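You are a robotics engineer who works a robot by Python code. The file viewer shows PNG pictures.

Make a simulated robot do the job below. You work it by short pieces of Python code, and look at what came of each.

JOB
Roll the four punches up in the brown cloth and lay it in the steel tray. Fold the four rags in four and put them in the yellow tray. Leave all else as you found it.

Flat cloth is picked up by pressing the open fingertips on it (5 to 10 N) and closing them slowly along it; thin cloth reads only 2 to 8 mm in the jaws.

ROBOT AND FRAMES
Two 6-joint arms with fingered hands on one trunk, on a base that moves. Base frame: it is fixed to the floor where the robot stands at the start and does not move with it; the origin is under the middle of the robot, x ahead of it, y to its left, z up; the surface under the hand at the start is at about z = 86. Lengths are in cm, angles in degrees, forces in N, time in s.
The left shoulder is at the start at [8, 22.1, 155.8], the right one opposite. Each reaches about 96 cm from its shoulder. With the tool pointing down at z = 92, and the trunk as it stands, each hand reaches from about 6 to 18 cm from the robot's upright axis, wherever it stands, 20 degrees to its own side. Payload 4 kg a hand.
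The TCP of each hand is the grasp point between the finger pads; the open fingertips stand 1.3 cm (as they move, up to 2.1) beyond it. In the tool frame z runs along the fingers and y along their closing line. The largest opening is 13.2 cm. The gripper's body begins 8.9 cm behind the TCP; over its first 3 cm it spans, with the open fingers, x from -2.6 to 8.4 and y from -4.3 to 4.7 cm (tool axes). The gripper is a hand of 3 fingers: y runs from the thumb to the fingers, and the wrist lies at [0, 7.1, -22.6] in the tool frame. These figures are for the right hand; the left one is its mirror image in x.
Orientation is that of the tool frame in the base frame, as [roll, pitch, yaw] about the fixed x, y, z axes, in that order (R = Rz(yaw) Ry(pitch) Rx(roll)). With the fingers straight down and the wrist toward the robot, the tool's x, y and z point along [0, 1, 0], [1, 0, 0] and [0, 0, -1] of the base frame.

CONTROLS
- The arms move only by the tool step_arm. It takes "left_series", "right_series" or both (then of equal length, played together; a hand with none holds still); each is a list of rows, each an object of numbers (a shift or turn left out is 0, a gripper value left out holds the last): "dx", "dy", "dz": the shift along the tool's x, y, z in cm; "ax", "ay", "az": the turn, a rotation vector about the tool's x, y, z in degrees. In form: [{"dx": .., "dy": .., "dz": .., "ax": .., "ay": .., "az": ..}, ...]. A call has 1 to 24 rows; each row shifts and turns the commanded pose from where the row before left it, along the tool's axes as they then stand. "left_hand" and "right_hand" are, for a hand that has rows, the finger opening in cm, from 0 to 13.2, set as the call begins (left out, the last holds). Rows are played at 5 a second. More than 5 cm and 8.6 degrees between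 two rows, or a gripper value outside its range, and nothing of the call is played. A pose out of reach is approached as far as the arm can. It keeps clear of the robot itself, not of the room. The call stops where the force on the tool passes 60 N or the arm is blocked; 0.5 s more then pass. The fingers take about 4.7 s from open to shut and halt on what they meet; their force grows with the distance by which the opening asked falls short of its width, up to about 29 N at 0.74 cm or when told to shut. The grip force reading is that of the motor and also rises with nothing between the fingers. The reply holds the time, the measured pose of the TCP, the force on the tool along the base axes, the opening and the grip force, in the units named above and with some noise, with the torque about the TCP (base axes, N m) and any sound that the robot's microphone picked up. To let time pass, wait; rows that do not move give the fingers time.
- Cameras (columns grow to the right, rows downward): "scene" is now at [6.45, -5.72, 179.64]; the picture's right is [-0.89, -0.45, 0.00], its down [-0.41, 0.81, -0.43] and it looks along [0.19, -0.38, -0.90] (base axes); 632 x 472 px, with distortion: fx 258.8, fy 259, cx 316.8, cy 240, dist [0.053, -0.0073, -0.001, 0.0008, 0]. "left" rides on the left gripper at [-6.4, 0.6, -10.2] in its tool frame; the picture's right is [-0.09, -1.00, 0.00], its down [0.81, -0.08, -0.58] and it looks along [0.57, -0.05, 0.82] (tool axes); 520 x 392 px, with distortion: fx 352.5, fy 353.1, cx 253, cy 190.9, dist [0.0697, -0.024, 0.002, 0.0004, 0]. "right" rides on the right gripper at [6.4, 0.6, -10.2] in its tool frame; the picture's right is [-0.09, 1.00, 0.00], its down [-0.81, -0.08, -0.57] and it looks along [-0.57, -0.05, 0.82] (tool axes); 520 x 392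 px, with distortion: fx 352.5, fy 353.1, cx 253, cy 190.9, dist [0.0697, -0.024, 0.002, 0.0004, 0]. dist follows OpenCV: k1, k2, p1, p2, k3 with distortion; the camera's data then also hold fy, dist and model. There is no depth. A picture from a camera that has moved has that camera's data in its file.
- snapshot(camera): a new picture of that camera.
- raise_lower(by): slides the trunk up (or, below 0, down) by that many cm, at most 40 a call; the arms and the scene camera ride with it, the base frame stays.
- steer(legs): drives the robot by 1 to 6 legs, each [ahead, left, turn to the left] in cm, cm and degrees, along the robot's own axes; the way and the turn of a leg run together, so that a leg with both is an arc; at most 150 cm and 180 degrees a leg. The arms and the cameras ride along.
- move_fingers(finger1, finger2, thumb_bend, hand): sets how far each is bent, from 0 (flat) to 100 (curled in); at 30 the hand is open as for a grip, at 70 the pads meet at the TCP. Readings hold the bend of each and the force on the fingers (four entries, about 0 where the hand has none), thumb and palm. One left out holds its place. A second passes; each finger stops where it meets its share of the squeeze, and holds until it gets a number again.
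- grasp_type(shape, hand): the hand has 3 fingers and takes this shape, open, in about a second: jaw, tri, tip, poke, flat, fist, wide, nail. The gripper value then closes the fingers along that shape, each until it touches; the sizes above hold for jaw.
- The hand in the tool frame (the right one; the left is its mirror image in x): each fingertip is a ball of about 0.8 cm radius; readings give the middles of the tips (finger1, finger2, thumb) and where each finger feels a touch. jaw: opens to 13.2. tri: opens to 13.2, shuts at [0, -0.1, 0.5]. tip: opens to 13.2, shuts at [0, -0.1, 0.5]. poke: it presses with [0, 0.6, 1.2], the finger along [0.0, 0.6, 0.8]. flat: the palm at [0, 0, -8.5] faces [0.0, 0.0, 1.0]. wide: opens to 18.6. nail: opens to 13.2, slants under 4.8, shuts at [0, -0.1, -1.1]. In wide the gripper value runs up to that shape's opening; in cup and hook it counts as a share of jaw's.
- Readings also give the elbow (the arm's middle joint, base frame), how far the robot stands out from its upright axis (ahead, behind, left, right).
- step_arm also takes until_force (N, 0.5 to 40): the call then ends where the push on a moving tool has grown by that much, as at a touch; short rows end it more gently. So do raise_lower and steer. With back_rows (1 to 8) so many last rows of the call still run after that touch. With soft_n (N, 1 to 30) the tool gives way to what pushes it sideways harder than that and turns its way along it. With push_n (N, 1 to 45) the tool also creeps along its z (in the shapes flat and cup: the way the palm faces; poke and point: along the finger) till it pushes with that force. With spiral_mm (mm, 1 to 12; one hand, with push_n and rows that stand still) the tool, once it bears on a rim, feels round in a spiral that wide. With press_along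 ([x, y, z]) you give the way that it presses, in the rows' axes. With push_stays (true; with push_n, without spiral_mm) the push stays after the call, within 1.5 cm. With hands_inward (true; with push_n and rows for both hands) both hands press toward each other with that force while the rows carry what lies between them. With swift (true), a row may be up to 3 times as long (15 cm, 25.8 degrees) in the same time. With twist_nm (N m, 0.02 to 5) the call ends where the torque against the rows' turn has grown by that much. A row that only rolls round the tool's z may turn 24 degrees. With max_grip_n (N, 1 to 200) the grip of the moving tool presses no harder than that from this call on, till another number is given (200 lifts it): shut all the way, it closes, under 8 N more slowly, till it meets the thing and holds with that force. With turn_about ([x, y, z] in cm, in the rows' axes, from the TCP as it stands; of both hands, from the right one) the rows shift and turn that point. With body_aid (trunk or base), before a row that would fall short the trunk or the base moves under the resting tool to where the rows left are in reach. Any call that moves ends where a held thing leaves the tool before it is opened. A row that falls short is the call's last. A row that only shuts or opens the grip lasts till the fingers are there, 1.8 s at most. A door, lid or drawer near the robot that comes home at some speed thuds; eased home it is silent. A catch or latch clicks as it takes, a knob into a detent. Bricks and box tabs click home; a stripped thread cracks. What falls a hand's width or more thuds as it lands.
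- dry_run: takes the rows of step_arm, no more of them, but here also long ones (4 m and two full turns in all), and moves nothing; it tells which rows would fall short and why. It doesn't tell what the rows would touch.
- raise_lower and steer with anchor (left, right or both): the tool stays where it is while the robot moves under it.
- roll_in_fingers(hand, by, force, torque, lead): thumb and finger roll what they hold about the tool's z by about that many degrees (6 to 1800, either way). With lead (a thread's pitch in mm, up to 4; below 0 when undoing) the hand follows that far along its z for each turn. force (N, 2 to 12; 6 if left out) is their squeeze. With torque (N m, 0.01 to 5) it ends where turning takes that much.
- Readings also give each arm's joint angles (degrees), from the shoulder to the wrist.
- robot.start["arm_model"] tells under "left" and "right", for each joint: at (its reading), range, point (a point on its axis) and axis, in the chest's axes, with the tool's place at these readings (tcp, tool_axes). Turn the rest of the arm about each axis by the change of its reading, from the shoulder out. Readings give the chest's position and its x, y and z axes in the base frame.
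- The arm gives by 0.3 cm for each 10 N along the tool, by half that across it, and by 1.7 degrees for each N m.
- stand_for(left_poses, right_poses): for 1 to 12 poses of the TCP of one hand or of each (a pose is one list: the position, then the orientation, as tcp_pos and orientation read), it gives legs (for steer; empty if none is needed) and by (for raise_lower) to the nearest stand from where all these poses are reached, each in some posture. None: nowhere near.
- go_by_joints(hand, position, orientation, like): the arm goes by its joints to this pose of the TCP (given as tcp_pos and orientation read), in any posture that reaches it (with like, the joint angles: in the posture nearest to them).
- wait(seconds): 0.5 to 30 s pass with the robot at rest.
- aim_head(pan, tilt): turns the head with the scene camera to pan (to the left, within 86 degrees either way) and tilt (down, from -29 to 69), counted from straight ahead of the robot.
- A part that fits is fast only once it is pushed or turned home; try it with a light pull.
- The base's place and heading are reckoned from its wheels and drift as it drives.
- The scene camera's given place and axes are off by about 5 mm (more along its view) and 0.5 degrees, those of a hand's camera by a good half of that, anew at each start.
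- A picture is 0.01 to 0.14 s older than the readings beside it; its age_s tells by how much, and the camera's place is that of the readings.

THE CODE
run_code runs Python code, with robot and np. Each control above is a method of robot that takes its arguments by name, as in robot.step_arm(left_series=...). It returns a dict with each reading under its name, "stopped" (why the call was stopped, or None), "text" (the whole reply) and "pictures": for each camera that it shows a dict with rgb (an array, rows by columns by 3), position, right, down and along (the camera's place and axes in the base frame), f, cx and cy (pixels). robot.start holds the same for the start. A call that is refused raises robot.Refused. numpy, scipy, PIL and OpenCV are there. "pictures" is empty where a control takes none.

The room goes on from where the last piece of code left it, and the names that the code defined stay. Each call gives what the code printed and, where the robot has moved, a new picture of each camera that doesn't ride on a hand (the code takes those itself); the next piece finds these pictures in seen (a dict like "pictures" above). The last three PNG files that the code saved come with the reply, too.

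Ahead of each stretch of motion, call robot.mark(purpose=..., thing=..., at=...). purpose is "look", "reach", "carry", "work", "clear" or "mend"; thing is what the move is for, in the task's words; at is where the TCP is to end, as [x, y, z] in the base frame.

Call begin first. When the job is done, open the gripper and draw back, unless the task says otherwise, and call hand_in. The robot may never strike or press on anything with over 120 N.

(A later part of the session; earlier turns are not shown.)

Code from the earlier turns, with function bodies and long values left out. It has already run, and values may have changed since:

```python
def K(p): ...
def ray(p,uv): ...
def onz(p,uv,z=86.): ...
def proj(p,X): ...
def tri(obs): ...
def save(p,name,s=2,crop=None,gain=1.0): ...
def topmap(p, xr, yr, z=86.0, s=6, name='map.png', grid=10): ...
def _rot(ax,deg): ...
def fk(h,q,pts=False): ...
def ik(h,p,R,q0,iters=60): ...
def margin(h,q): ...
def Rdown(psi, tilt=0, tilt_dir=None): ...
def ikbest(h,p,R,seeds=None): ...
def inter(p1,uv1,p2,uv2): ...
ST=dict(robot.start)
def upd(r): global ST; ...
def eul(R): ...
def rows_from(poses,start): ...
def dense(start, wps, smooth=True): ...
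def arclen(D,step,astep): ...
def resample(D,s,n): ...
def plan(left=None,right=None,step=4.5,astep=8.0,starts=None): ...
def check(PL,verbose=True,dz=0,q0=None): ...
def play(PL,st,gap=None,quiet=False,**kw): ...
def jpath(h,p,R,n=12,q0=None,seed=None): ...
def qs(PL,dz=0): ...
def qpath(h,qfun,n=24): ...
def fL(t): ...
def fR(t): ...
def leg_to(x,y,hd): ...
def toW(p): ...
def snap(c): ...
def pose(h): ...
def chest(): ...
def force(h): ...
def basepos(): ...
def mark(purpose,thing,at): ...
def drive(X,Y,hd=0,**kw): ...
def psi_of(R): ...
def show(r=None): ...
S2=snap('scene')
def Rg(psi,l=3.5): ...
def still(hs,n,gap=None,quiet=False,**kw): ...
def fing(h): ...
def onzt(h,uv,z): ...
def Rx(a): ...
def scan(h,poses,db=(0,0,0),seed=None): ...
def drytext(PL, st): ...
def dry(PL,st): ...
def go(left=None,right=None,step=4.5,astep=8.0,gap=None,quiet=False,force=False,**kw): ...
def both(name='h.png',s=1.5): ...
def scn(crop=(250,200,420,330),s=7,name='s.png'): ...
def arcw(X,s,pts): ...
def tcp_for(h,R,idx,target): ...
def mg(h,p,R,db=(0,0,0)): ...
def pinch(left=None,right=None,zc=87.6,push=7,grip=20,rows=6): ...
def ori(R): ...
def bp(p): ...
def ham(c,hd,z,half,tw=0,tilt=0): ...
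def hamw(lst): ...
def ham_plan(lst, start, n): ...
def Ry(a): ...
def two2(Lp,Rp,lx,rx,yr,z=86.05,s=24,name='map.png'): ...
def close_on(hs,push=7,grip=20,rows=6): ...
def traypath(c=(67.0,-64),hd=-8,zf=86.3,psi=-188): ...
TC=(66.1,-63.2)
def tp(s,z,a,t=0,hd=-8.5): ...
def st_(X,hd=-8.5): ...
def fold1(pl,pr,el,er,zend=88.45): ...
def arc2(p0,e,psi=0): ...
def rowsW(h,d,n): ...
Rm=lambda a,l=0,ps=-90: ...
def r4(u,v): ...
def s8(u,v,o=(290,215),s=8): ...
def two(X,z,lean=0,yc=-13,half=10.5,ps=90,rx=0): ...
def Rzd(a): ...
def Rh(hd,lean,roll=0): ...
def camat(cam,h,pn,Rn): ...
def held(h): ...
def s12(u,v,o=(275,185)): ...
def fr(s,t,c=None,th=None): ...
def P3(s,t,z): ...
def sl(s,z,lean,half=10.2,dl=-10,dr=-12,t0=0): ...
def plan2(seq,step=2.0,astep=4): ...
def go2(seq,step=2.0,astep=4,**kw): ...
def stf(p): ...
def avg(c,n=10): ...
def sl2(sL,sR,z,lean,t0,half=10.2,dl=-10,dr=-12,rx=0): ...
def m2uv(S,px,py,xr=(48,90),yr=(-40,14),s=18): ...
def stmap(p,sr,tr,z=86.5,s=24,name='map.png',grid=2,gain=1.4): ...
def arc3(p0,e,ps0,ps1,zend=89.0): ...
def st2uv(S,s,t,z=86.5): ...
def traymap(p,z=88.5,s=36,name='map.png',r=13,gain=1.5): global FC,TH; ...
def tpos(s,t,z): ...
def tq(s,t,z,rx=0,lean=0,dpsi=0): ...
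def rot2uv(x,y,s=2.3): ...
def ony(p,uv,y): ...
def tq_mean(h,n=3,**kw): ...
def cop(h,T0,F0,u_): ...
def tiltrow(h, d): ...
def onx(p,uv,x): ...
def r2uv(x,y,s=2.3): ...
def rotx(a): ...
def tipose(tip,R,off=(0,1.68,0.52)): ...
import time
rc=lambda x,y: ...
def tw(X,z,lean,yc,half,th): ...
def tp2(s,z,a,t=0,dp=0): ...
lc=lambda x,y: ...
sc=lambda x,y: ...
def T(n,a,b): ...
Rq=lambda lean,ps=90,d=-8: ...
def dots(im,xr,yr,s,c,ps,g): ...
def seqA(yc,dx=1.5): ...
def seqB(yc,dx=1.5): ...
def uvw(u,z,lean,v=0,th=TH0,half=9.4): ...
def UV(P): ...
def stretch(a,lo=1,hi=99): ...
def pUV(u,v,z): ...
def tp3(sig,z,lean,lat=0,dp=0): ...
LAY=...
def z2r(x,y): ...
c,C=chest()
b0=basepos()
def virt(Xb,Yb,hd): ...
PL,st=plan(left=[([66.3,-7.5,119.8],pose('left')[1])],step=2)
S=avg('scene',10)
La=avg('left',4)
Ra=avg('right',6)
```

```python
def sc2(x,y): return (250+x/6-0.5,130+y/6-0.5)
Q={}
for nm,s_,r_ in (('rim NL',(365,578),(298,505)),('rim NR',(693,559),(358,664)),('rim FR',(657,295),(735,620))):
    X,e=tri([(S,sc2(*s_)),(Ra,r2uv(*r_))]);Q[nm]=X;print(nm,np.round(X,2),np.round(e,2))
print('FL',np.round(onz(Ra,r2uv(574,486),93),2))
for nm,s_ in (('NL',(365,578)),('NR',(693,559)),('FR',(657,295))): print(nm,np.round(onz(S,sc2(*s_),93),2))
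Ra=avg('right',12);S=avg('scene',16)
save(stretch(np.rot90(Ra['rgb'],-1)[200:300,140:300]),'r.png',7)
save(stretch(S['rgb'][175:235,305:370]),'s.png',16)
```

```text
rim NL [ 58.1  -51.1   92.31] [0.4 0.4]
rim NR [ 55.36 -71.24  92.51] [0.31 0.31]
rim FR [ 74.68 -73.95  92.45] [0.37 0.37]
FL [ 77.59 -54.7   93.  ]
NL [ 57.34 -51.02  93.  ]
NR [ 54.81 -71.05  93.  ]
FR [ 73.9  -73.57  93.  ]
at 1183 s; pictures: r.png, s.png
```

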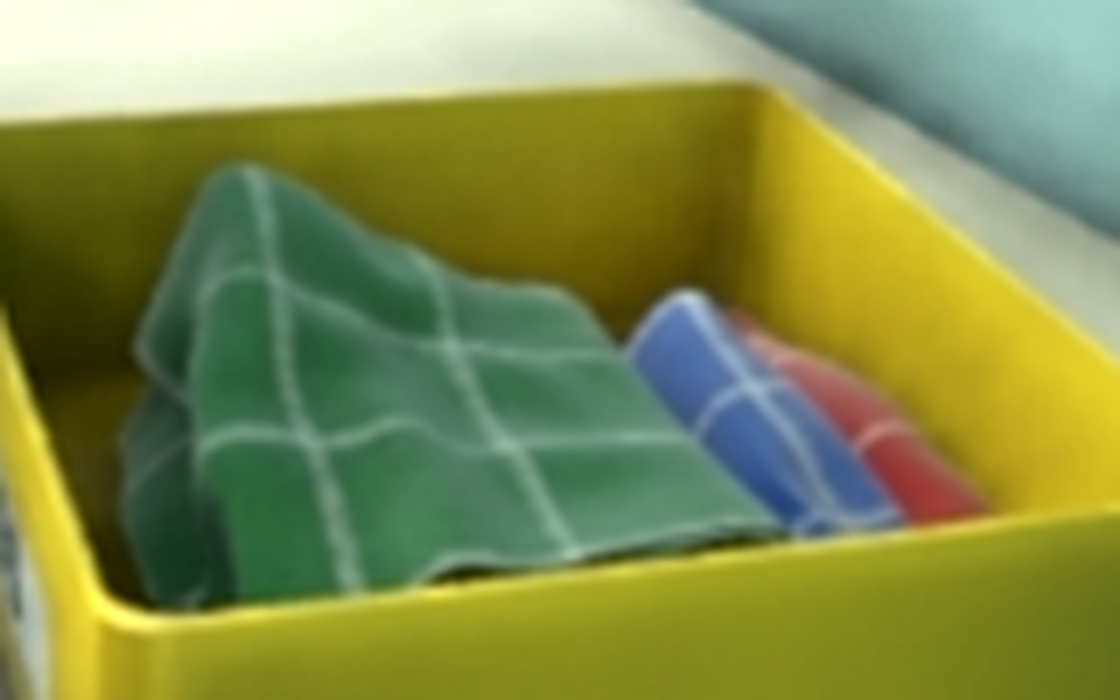

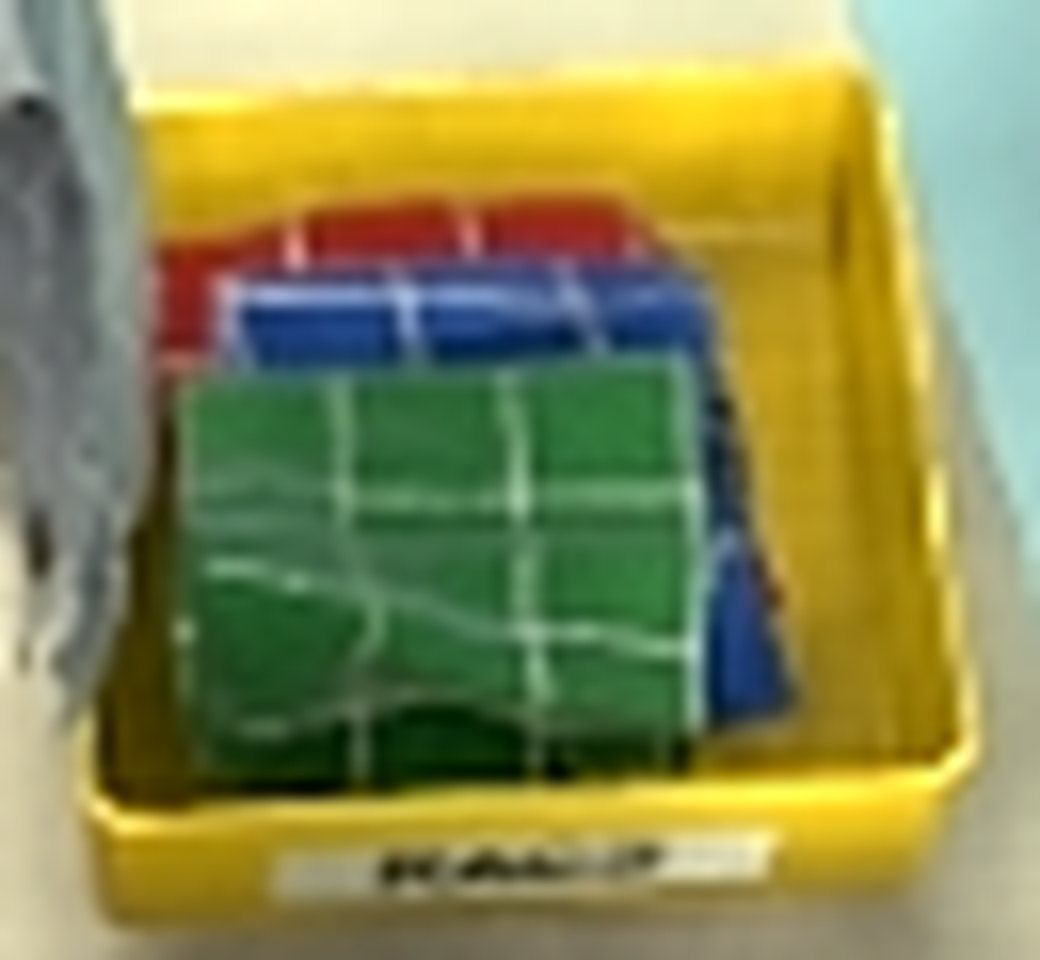

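```python
TCn=(Q['rim NL'][:2]+Q['rim FR'][:2])/2;print(TCn,np.degrees(np.arctan2(*(Q['rim FR']-Q['rim NR'])[1::-1])))
TC_old=TC;TC=(66.2,-62.5)
def STz(P):
    a=np.radians(-8.5);d=np.array(P[:2])-np.array(TC);return np.round([d@[np.cos(a),np.sin(a)],d@[-np.sin(a),np.cos(a)],P[2]],2)
def s16(x,y): return (305+x/16-0.5,175+y/16-0.5)
def r7(x,y): return r2uv((140+x/7-0.5)*2.3,(200+y/7-0.5)*2.3)
for nm,s_,r_ in (('peak',(205,567),(250,168)),('a1',(375,600),(278,278)),('a2',(530,632),(312,442)),('b0',(190,492),(415,255)),('b1',(345,495),(452,347)),('b2',(520,495),(512,445)),('crease1',(337,385),(625,355)),('crease2',(508,372),(697,437)),('creaseL',(185,388),(560,292)),('blueL',(232,290),(688,292)),('blue1',(405,293),(755,388))):
    X,e=tri([(S,s16(*s_)),(Ra,r7(*r_))]);print(nm,STz(X),np.round(e,2))
for nm in Q: print(nm,STz(Q[nm]))
for nm,s_,r_ in (('top near',(70,722),(280,414)),('low near',(22,668),(320,436))):
    X,e=tri([(S,s16(*s_)),(Ra,r2uv(*r_))]);print(nm,STz(X),np.round(e,2))
for t_ in (10,10.5,11,11.5):
    o=np.array(Ra['position']);d=ray(Ra,r2uv(493,434))[0];a=np.radians(-8.5);n=np.array([-np.sin(a),np.cos(a),0])
    X=o+d*(t_-(o-np.array([*TC,0]))@n)/(d@n);print(t_,STz(X),np.round((proj(S,X)[0]-[305,175]+0.5)*16))
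print(STz(pose('left')[0]))
```

```text
[ 66.39 -62.53] -7.989485877600796
peak [-3.27  7.19 92.42] [0.34 0.34]
a1 [-3.75  3.14 91.61] [0.46 0.46]
a2 [-3.93 -0.67 89.91] [0.41 0.41]
b0 [ 0.42  7.39 89.91] [0.54 0.54]
b1 [ 0.23  3.57 89.53] [0.4 0.4]
b2 [ 0.1  -0.76 89.46] [0.41 0.41]
crease1 [ 3.97  3.52 88.91] [0.62 0.62]
crease2 [ 3.91 -0.77 89.18] [0.54 0.54]
creaseL [ 4.    7.36 88.74] [0.49 0.49]
blueL [ 6.58  6.05 89.11] [0.5 0.5]
blue1 [ 6.38  1.66 88.89] [0.44 0.44]
rim NL [-9.69 10.08 92.31]
rim NR [ -9.42 -10.25  92.51]
rim FR [ 10.07 -10.07  92.45]
top near [-10.33  10.43  98.37] [0.21 0.21]
low near [-7.88 11.5  96.51] [0.34 0.34]
10 [ 3.89 10.   96.86] [ 72. 193.]
10.5 [ 4.07 10.5  96.71] [ 51. 191.]
11 [ 4.26 11.   96.56] [ 29. 188.]
11.5 [ 4.44 11.5  96.41] [  8. 186.]
[ -3.59  11.65 119.8 ]
at 1183 s; pictures: none, as the robot has not moved
```

```python
def TP_(s,t,z):
    a=np.radians(-8.5);q=np.array(TC)+s*np.array([np.cos(a),np.sin(a)])+t*np.array([-np.sin(a),np.cos(a)]);return np.array([q[0],q[1],z])
Rpat=Rdown(-98.5,30,81.5);Rpark=pose('right');print(Rpark)
W1=[(TP_(-5,-12,102.5),Rdown(-100,45,55)),(TP_(-3.3,0.5,98),Rpat),(TP_(-3.2,4.7,95.6),Rpat)]
W2=[(TP_(-3.7,5.3,90.4),Rpat)]
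PL,st=plan(right=W1+W2);check(PL);print(drytext(PL,st))
for p,R in PL['right']: print(STz(p),STz(p+R@[0,6.4,0.5]),STz(p+R@[0,7.1,-22.6]))
```

```text
(array([ 51.05, -91.15, 106.92]), array([[ 0.52, -0.1 ,  0.85],
       [-0.77, -0.49,  0.41],
       [ 0.38, -0.86, -0.33]]))
right rows 11 min margin 9 err 0.02 maxjump 14 end q [ -3.  26.   0.  40.  72. -81.  67.]
every row is in reach
[ -9.67 -27.09 106.09] [ -9.45 -30.39 100.59] [-25.78 -44.12 109.47]
[ -8.59 -23.6  105.26] [ -8.32 -27.24  99.98] [-22.76 -41.82 110.61]
[ -7.51 -20.12 104.43] [ -7.14 -24.07  99.38] [-19.55 -39.18 111.7 ]
[ -6.43 -16.63 103.6 ] [ -5.93 -20.87  98.8 ] [-16.16 -36.21 112.73]
[ -5.36 -13.15 102.77] [ -4.67 -17.63  98.23] [-12.65 -32.89 113.65]
[ -4.65  -9.41 101.57] [ -4.08 -14.13  97.25] [ -9.89 -28.78 114.15]
[ -4.12  -5.54 100.18] [ -3.8  -10.49  96.1 ] [ -7.4  -24.28 114.29]
[-3.6  -1.68 98.78] [-3.49 -6.85 94.98] [ -4.8  -19.63 114.19]
[-3.26  2.07 97.1 ] [-3.26 -3.22 93.47] [ -3.26 -15.38 113.12]
[-3.31  4.83 94.5 ] [-3.31 -0.47 90.86] [ -3.31 -12.62 110.52]
[-3.7  5.3 90.4] [-3.7   0.01 86.77] [ -3.7  -12.15 106.42]
at 1183 s; pictures: scene
```

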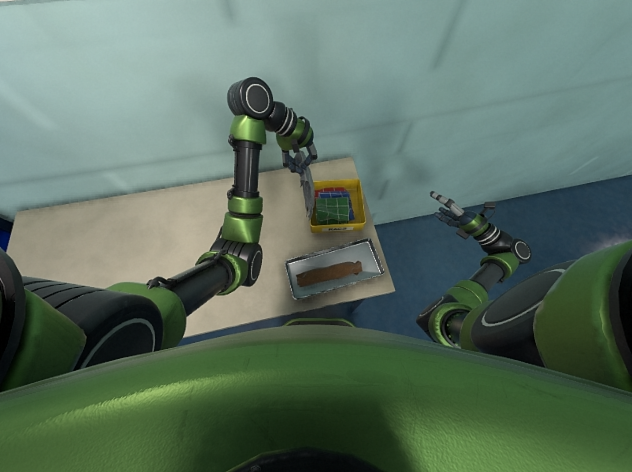

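```python
mark('reach','green rag',W1[-1][0])
go(right=W1,step=2.2,astep=5,gap={'right':0.0},max_grip_n=10)
print(ST['right_fingertips'])
S=avg('scene',8);Ra=avg('right',4);La=avg('left',4)
save(S,'s.png',6,crop=(250,130,430,290),gain=1.2);save(np.rot90(Ra['rgb'],-1),'r.png',2.0,gain=1.3)
```

```text
t=1188.4 stop=None
 left [ 64.38 -50.44 119.79] psi 85 z[-0.01 -0.1  -0.99] F[-0.58 -0.02  0.8 ] gap 0.00 grip 20.1
 right [ 63.77 -57.36  95.64] psi -98 z[ 0.08  0.49 -0.87] F[ 0.47  0.43 -0.1 ] gap 0.00 grip 3.6
[[1.21, 0.62, 0.51], [-1.18, 0.47, 0.5], [0.01, -0.28, 0.48]]
at 1188 s; pictures: scene, s.png, r.png
```

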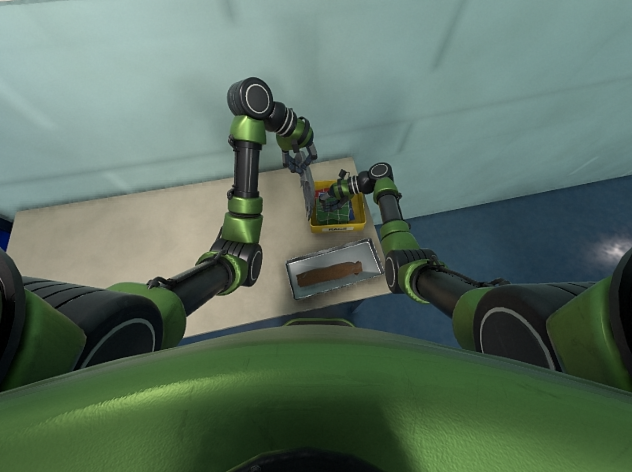

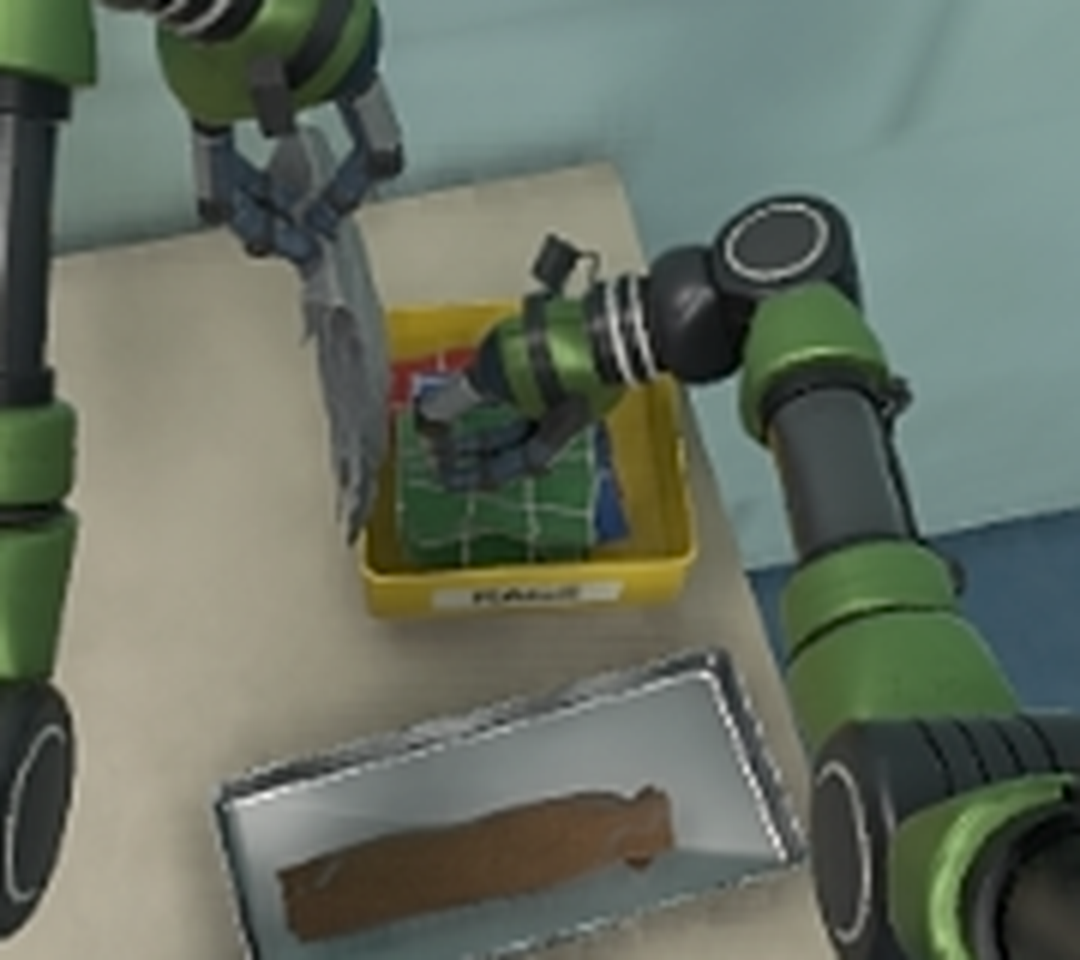

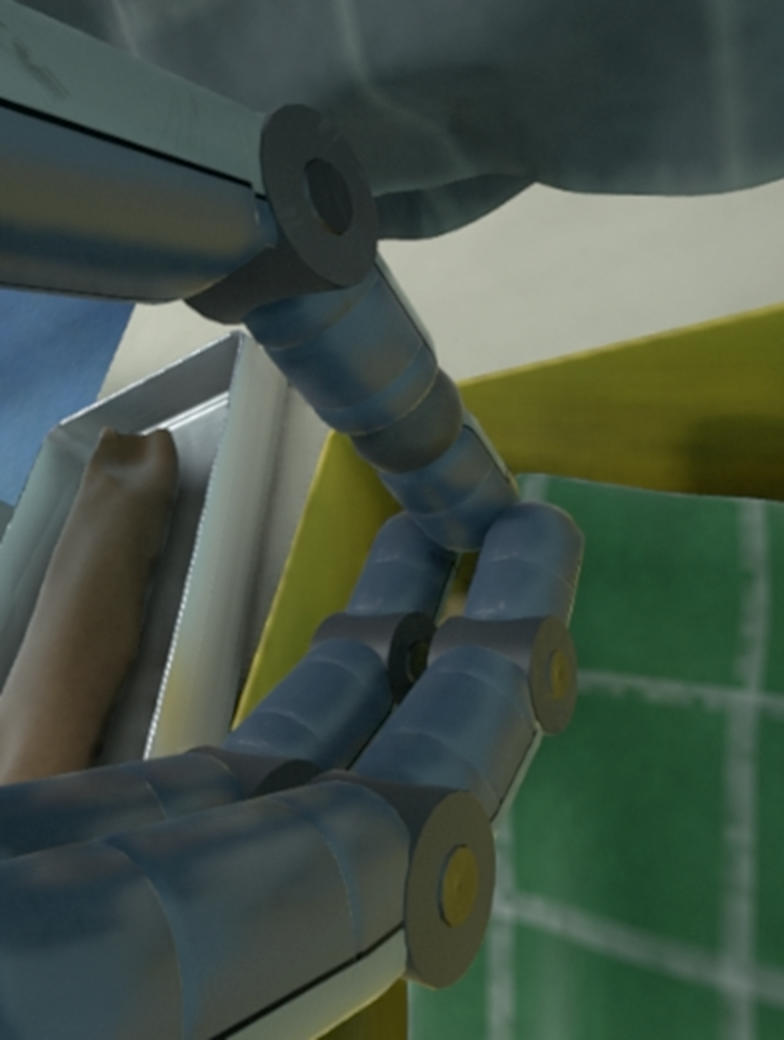

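```python
mark('work','green rag',TP_(-2.9,5.5,91))
go(right=[(TP_(-2.4,5.4,94.2),Rpat),(TP_(-2.9,5.5,91.6),Rpat),(TP_(-2.9,5.5,89.6),Rpat)],step=0.45,until_force=4)
print(STz(pose('right')[0]))
S=avg('scene',10);Ra=avg('right',4)
save(stretch(S['rgb'][175:235,305:370]),'s.png',16);save(np.rot90(Ra['rgb'],-1),'r.png',2.0,gain=1.3)
```

```text
t=1192.1 stop=None
 left [ 64.39 -50.44 119.79] psi 85 z[-0.01 -0.1  -0.99] F[-0.37 -0.25  0.2 ] gap 0.00 grip 19.9
 right [ 64.11 -56.72  89.66] psi -98 z[ 0.08  0.49 -0.87] F[-0.13  0.18  0.7 ] gap 0.00 grip 10.0
[-2.92  5.41 89.66]
at 1193 s; pictures: scene, s.png, r.png
```

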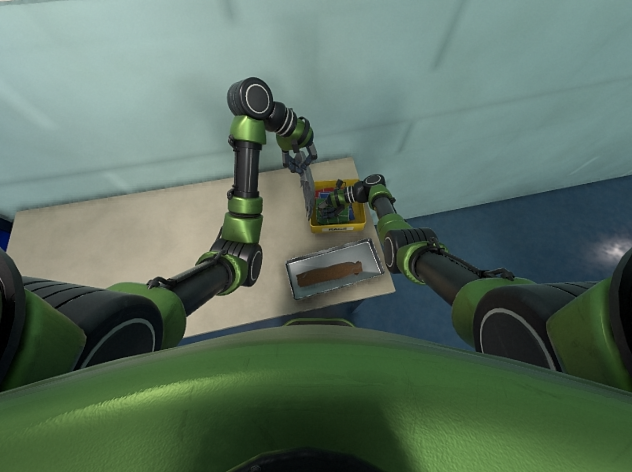

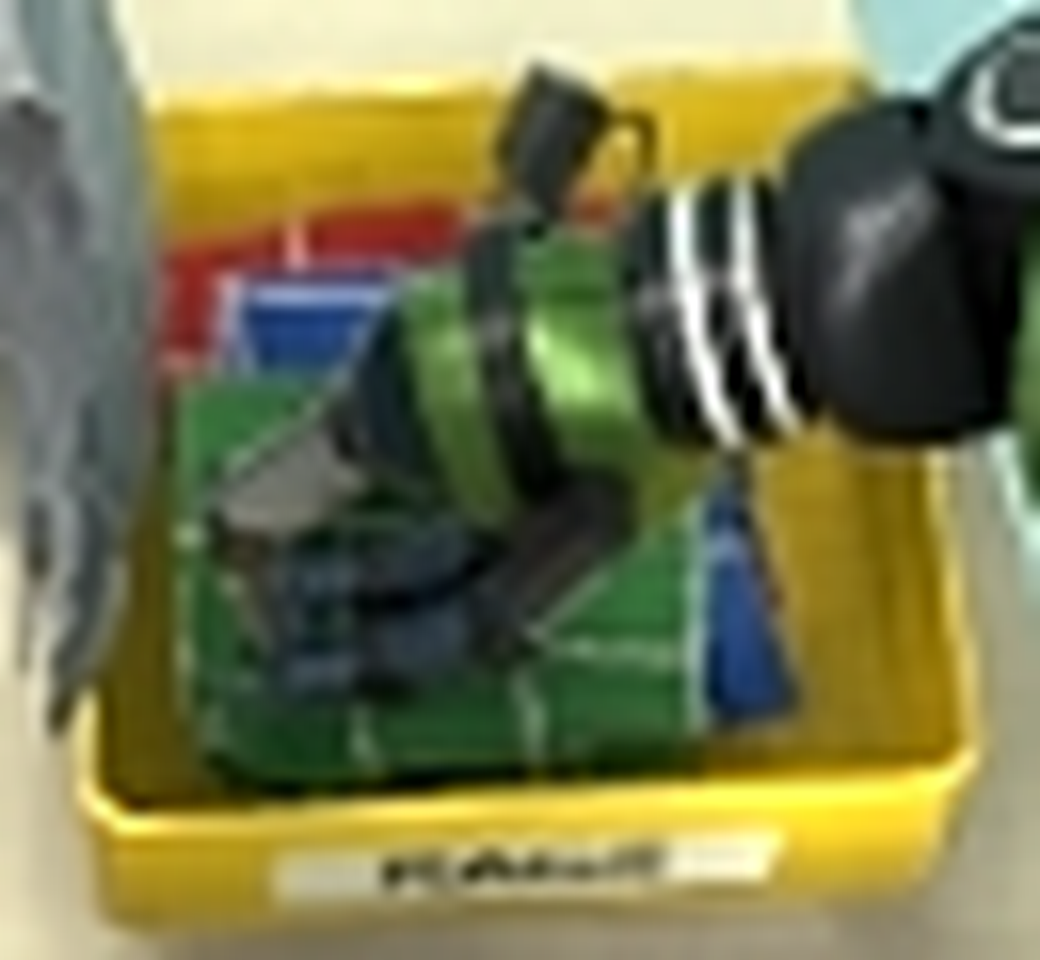

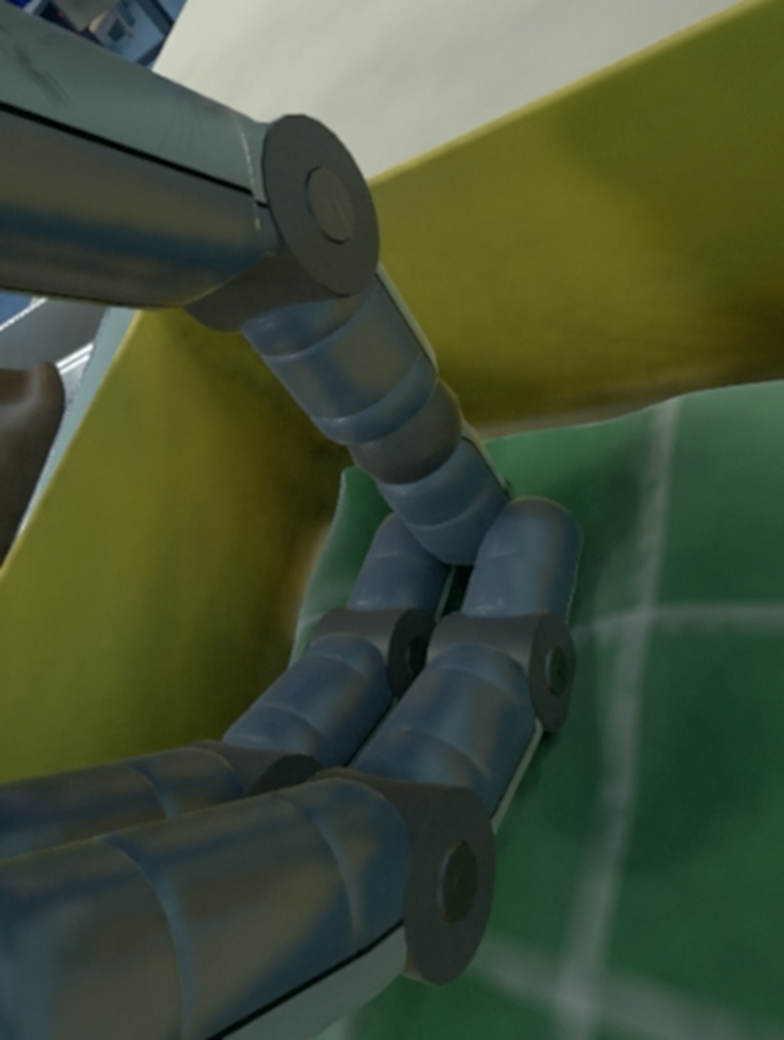

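```python
Rpk=Rzd(-11)@Rx(50)@Ry(48)@Rdown(-90)
W3=[(TP_(-4,-8,102),Rdown(-99,38,65)),([54,-87,110],Rpk)]
mark('clear','green rag',W3[-1][0])
PL,st=plan(right=[(TP_(-2.9,4.5,93.5),Rpat),(TP_(-3,1,97.5),Rpat)]+W3);check(PL)
go(right=[(TP_(-2.9,4.8,93),Rpat),(TP_(-3,1,97.5),Rpat)],step=2.2,quiet=True)
go(right=W3,gap={'right':11},max_grip_n=20,step=3.5)
time.sleep(1.5)
S=avg('scene',12);Ra=avg('right',8)
save(stretch(S['rgb'][175:235,305:370]),'s.png',16);save(np.rot90(Ra['rgb'],-1),'r.png',2.3,gain=1.3);print(held('left'))
```

```text
right rows 10 min margin 14 err 0.01 maxjump 14 end q [ 44.   2.   0.  86.  99. -99.  62.]
t=1197.3 stop=None
 left [ 64.38 -50.5  119.79] psi 85 z[-0.01 -0.1  -0.99] F[-0.39  0.33  0.  ] gap 0.00 grip 19.3
 right [ 53.95 -87.05 109.92] psi -101 z[ 0.83  0.36 -0.43] F[ 0.45 -0.02 -1.7 ] gap 11.11 grip 0.0
1.26
at 1198 s; pictures: scene, s.png, r.png
```

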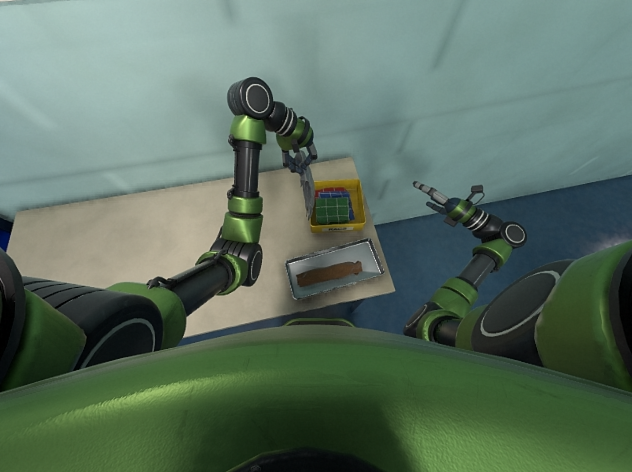

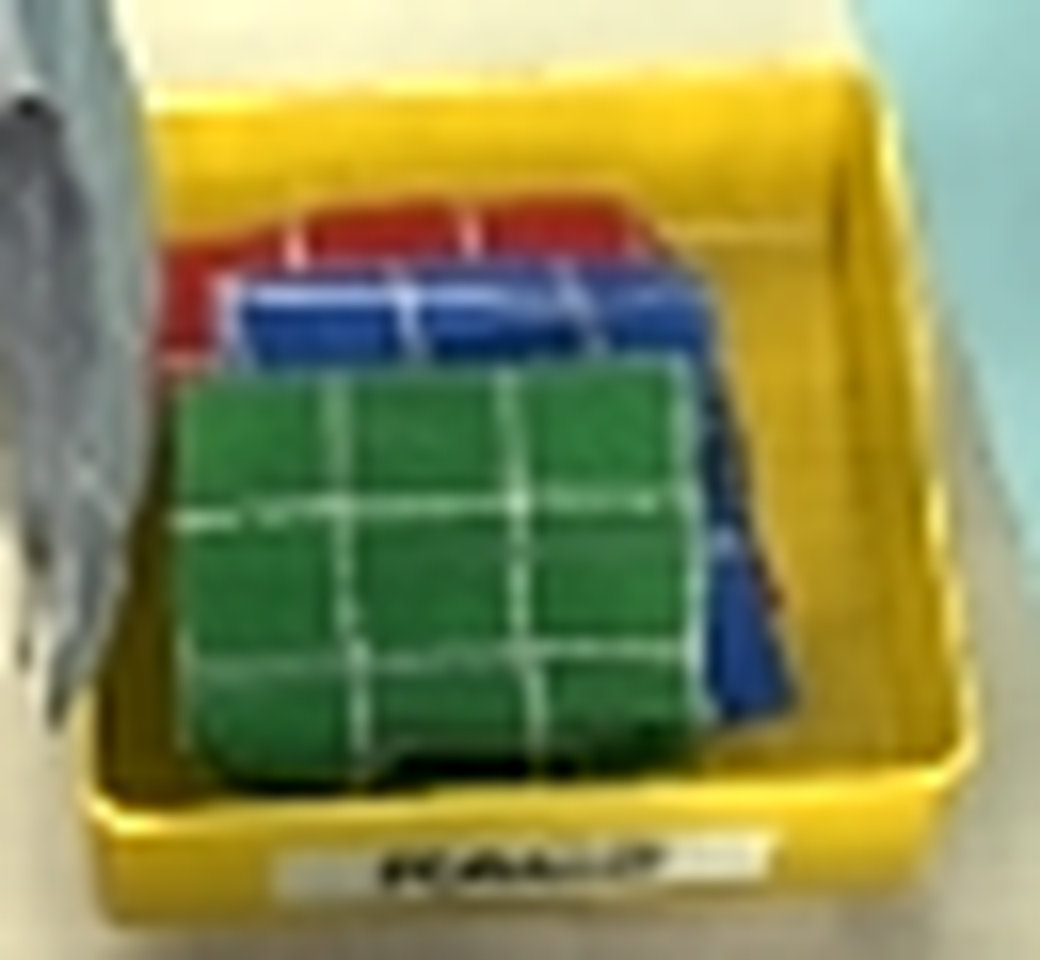

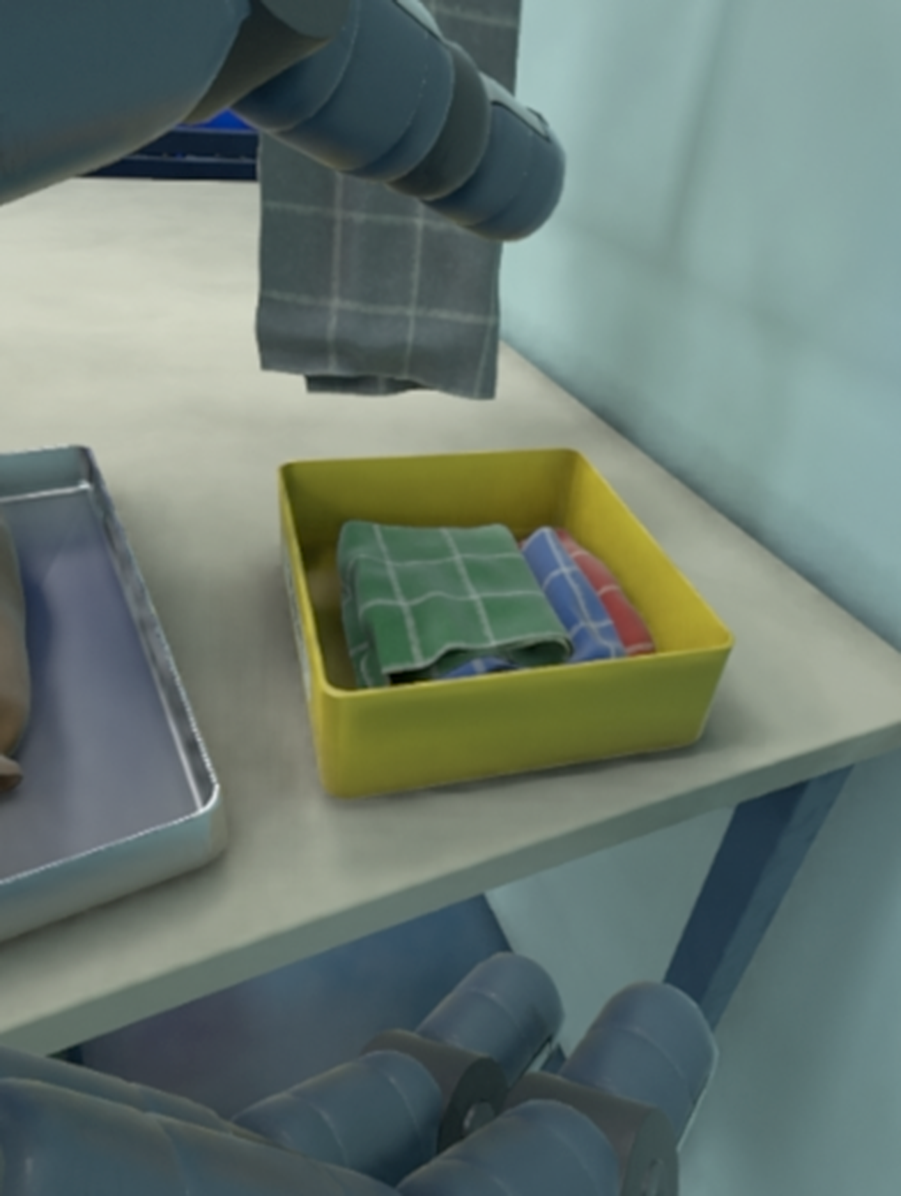

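```python
DP=3.5;LAT=-0.2
Lw=[tp3(-8.3,118.8,6,LAT-0.7,DP),tp3(-7.3,117,5,LAT,DP),tp3(-7.3,114.8,3,LAT,DP)]
mark('carry','grey rag',Lw[-1][0])
go(left=Lw,step=1.1,astep=3)
time.sleep(1.5)
S=avg('scene',12);Ra=avg('right',8)
save(stretch(S['rgb'][160:235,295:370]),'s.png',13);save(np.rot90(Ra['rgb'],-1),'r.png',2.3,gain=1.3);print(held('left'))
```

```text
t=1199.7 stop=None
 left [ 67.05 -55.25 114.83] psi 85 z[-0.   -0.05 -1.  ] F[ 0.34 -0.42  0.8 ] gap 0.00 grip 19.8
 right [ 53.94 -87.08 109.91] psi -101 z[ 0.83  0.37 -0.43] F[ 0.22 -0.01 -1.8 ] gap 11.11 grip 0.0
1.26
at 1200 s; pictures: scene, s.png, r.png
```

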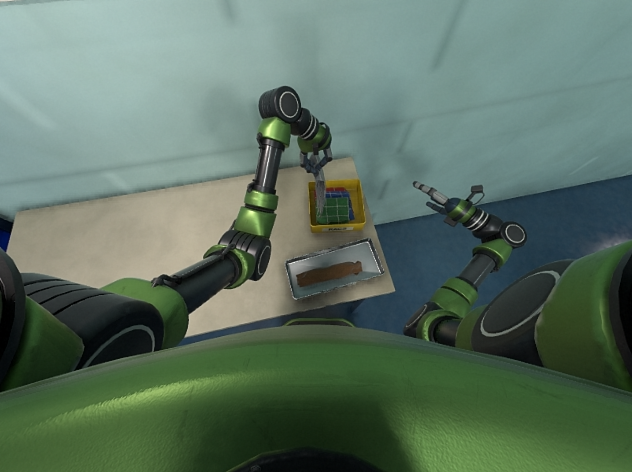

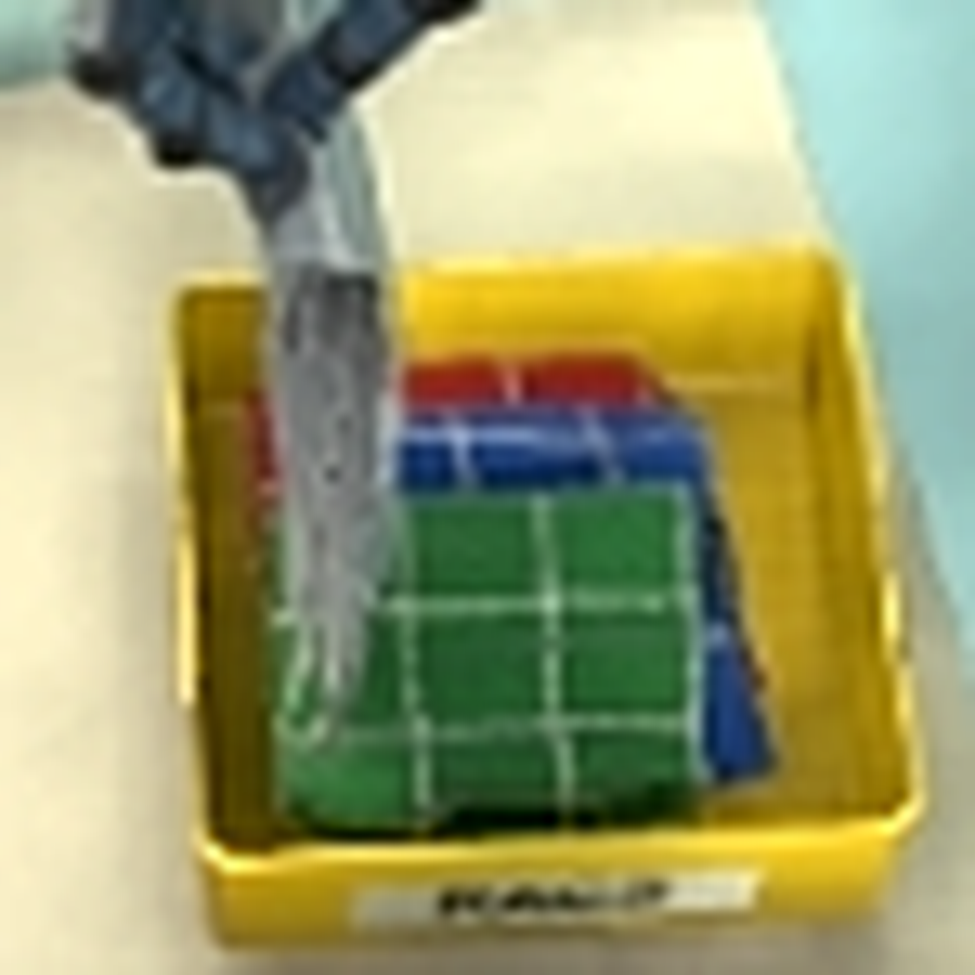

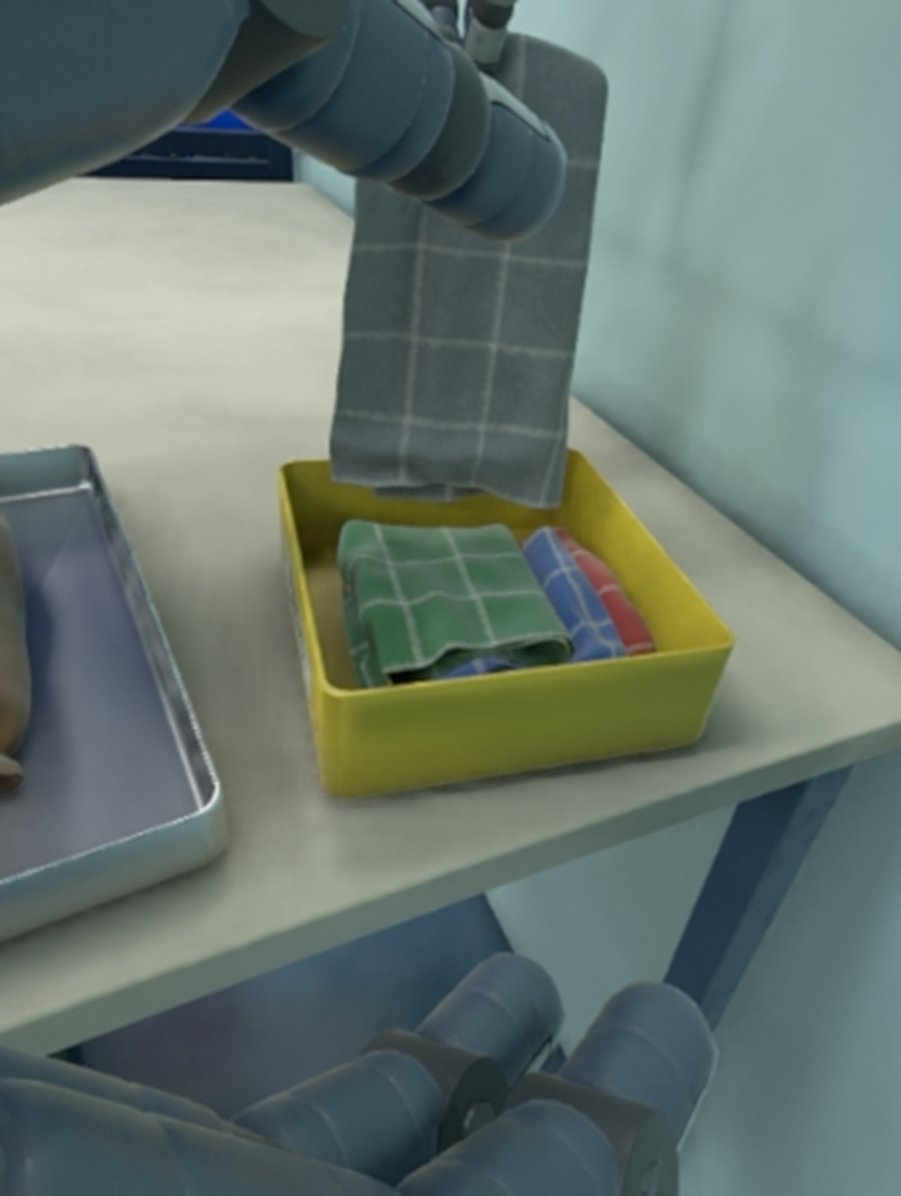

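```python
def s13(x,y): return (295+x/13-0.5,160+y/13-0.5)
for nm,s_,r_ in (('top near',(325,745),(332,481)),('low near',(293,730),(377,497))):
    X,e=tri([(S,s13(*s_)),(Ra,r2uv(*r_))]);print(nm,STz(X),np.round(e,2))
def ont(p,uv,t_):
    o=np.array(p['position']);d=ray(p,uv)[0];a=np.radians(-8.5);n=np.array([-np.sin(a),np.cos(a),0])
    return o+d*(t_-(o-np.array([*TC,0]))@n)/(d@n)
for t_ in (4,5,6,7,8):
    X=ont(Ra,r2uv(558,507),t_);print(t_,STz(X),np.round((proj(S,X)[0]-[295,160]+0.5)*13))
for nm,s_,r_ in (('g a1',(420,730),(388,562)),('g a2',(562,722),(404,605)),('g b1',(412,605),(458,558)),('g b2',(552,600),(477,598)),('g aL',(285,738),(376,525))):
    X,e=tri([(S,s13(*s_)),(Ra,r2uv(*r_))]);print(nm,STz(X),np.round(e,2))
print(STz(pose('left')[0]))
```

```text
top near [-6.81  6.52 93.15] [0.14 0.14]
low near [-4.51  7.43 91.06] [0.77 0.77]
4 [ 6.69  4.   92.06] [388. 356.]
5 [ 7.17  5.   91.43] [354. 355.]
6 [ 7.65  6.   90.8 ] [320. 354.]
7 [ 8.13  7.   90.17] [287. 354.]
8 [ 8.61  8.   89.54] [255. 353.]
g a1 [-4.12  3.54 89.08] [0.35 0.35]
g a2 [-4.05 -0.74 89.12] [0.35 0.35]
g b1 [ 0.19  3.53 88.99] [0.34 0.34]
g b2 [ 0.14 -0.74 89.13] [0.38 0.38]
g aL [-4.17  7.61 89.09] [0.4 0.4]
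[ -0.23   7.3  114.83]
at 1200 s; pictures: none, as the robot has not moved
```

```python
for t_ in (8,9,10,11,12):
    A_=np.array([3.89,10,96.86])+(t_-10)/1.5*np.array([0.55,1.5,-0.45])
    print(t_,np.round(A_,2),STz(ont(Ra,r2uv(494,398),t_)))
print('near',[STz(ont(Ra,r2uv(262,369),t_)) for t_ in (10,10.5,11)])
La=avg('left',6);save(np.rot90(La['rgb'],1),'l.png',2.0,gain=1.3)
print([np.round(proj(La,TP_(7.2,t_,91.4))[0]) for t_ in (4,6)],np.round(proj(La,TP_(-6.8,6.5,93.1))[0]))
Ra=avg('right',12);save(stretch(np.rot90(Ra['rgb'],-1)[150:250,130:270]),'r.png',8)
```

```text
8 [ 3.16  8.   97.46] [ 3.16  8.   97.47]
9 [ 3.52  9.   97.16] [ 3.52  9.   97.03]
10 [ 3.89 10.   96.86] [ 3.87 10.   96.58]
11 [ 4.26 11.   96.56] [ 4.23 11.   96.13]
12 [ 4.62 12.   96.26] [ 4.58 12.   95.68]
near [array([-10.07,  10.  ,  98.63]), array([-10.05,  10.5 ,  98.42]), array([-10.02,  11.  ,  98.22])]
[array([293., -73.]), array([267., -78.])] [238. 109.]
at 1200 s; pictures: l.png, r.png
```

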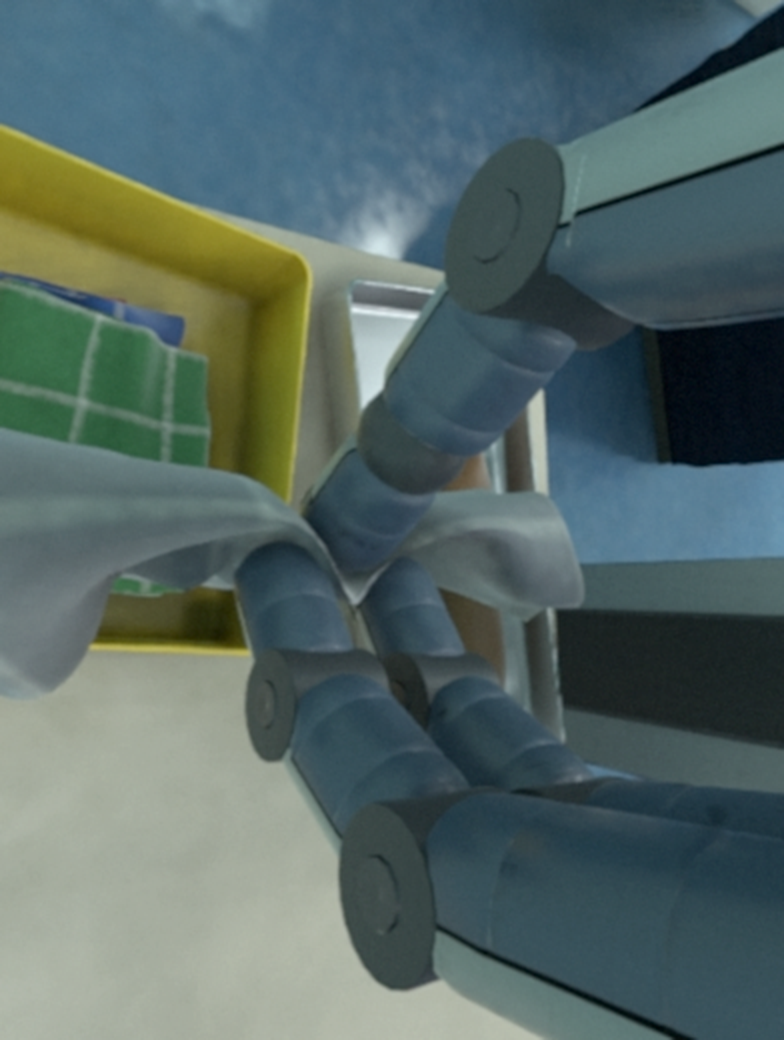

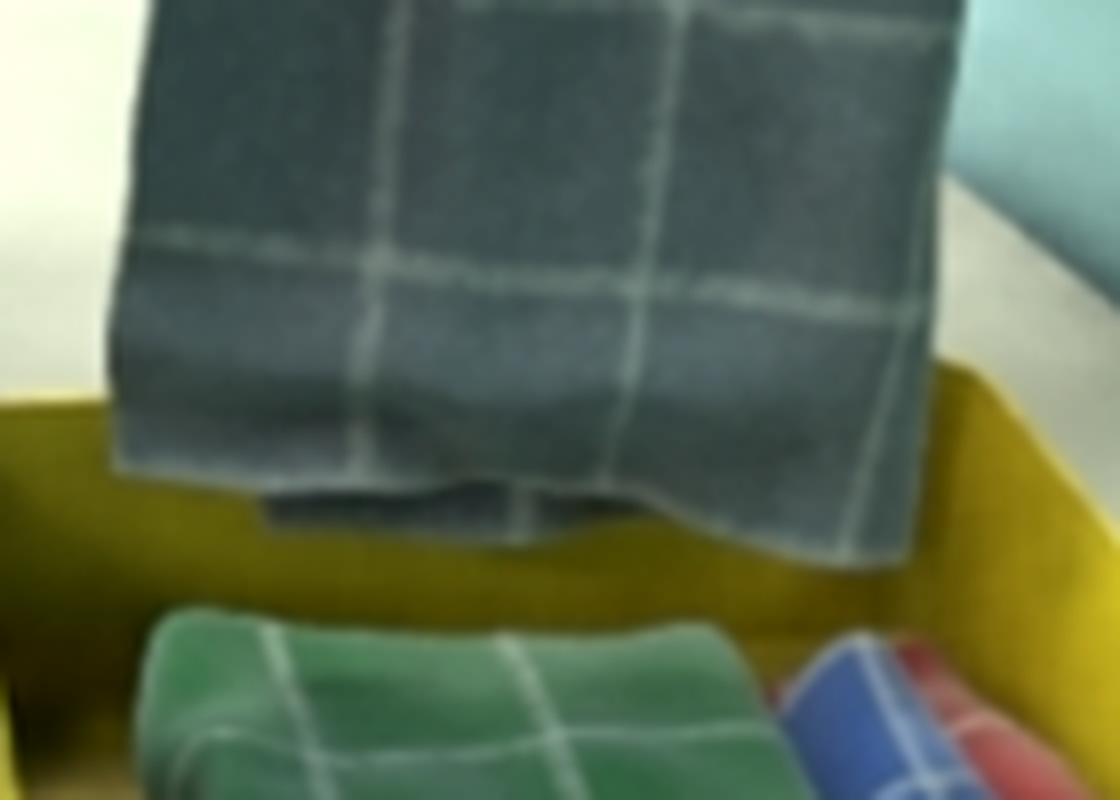

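```python
Lw=[tp3(-6.8,113.5,1,LAT,9),tp3(-7.0,111.5,0,LAT,9),tp3(-4.5,110.3,2,LAT,8),tp3(-0.8,108.6,4,LAT,6),tp3(3.2,105.9,5,LAT,4),tp3(5.7,102.7,4,LAT,3)]
mark('work','grey rag',Lw[-1][0])
go(left=Lw,step=1.0,astep=2)
time.sleep(1.0)
S=avg('scene',12);Ra=avg('right',8);La=avg('left',4)
save(stretch(S['rgb'][165:240,298:373]),'s.png',13);save(np.rot90(Ra['rgb'],-1),'r.png',2.3,gain=1.3);save(np.rot90(La['rgb'],1),'l.png',2.0,gain=1.3);print(held('left'))
```

```text
t=1204.8 stop=None
 left [ 65.21 -68.12 102.71] psi 85 z[-0.01 -0.07 -1.  ] F[ 0.17 -0.1   0.2 ] gap 0.00 grip 20.1
 right [ 53.94 -87.11 109.9 ] psi -101 z[ 0.83  0.36 -0.43] F[ 0.37  0.25 -1.6 ] gap 11.11 grip 0.1
1.26
at 1205 s; pictures: scene, s.png, r.png, l.png
```

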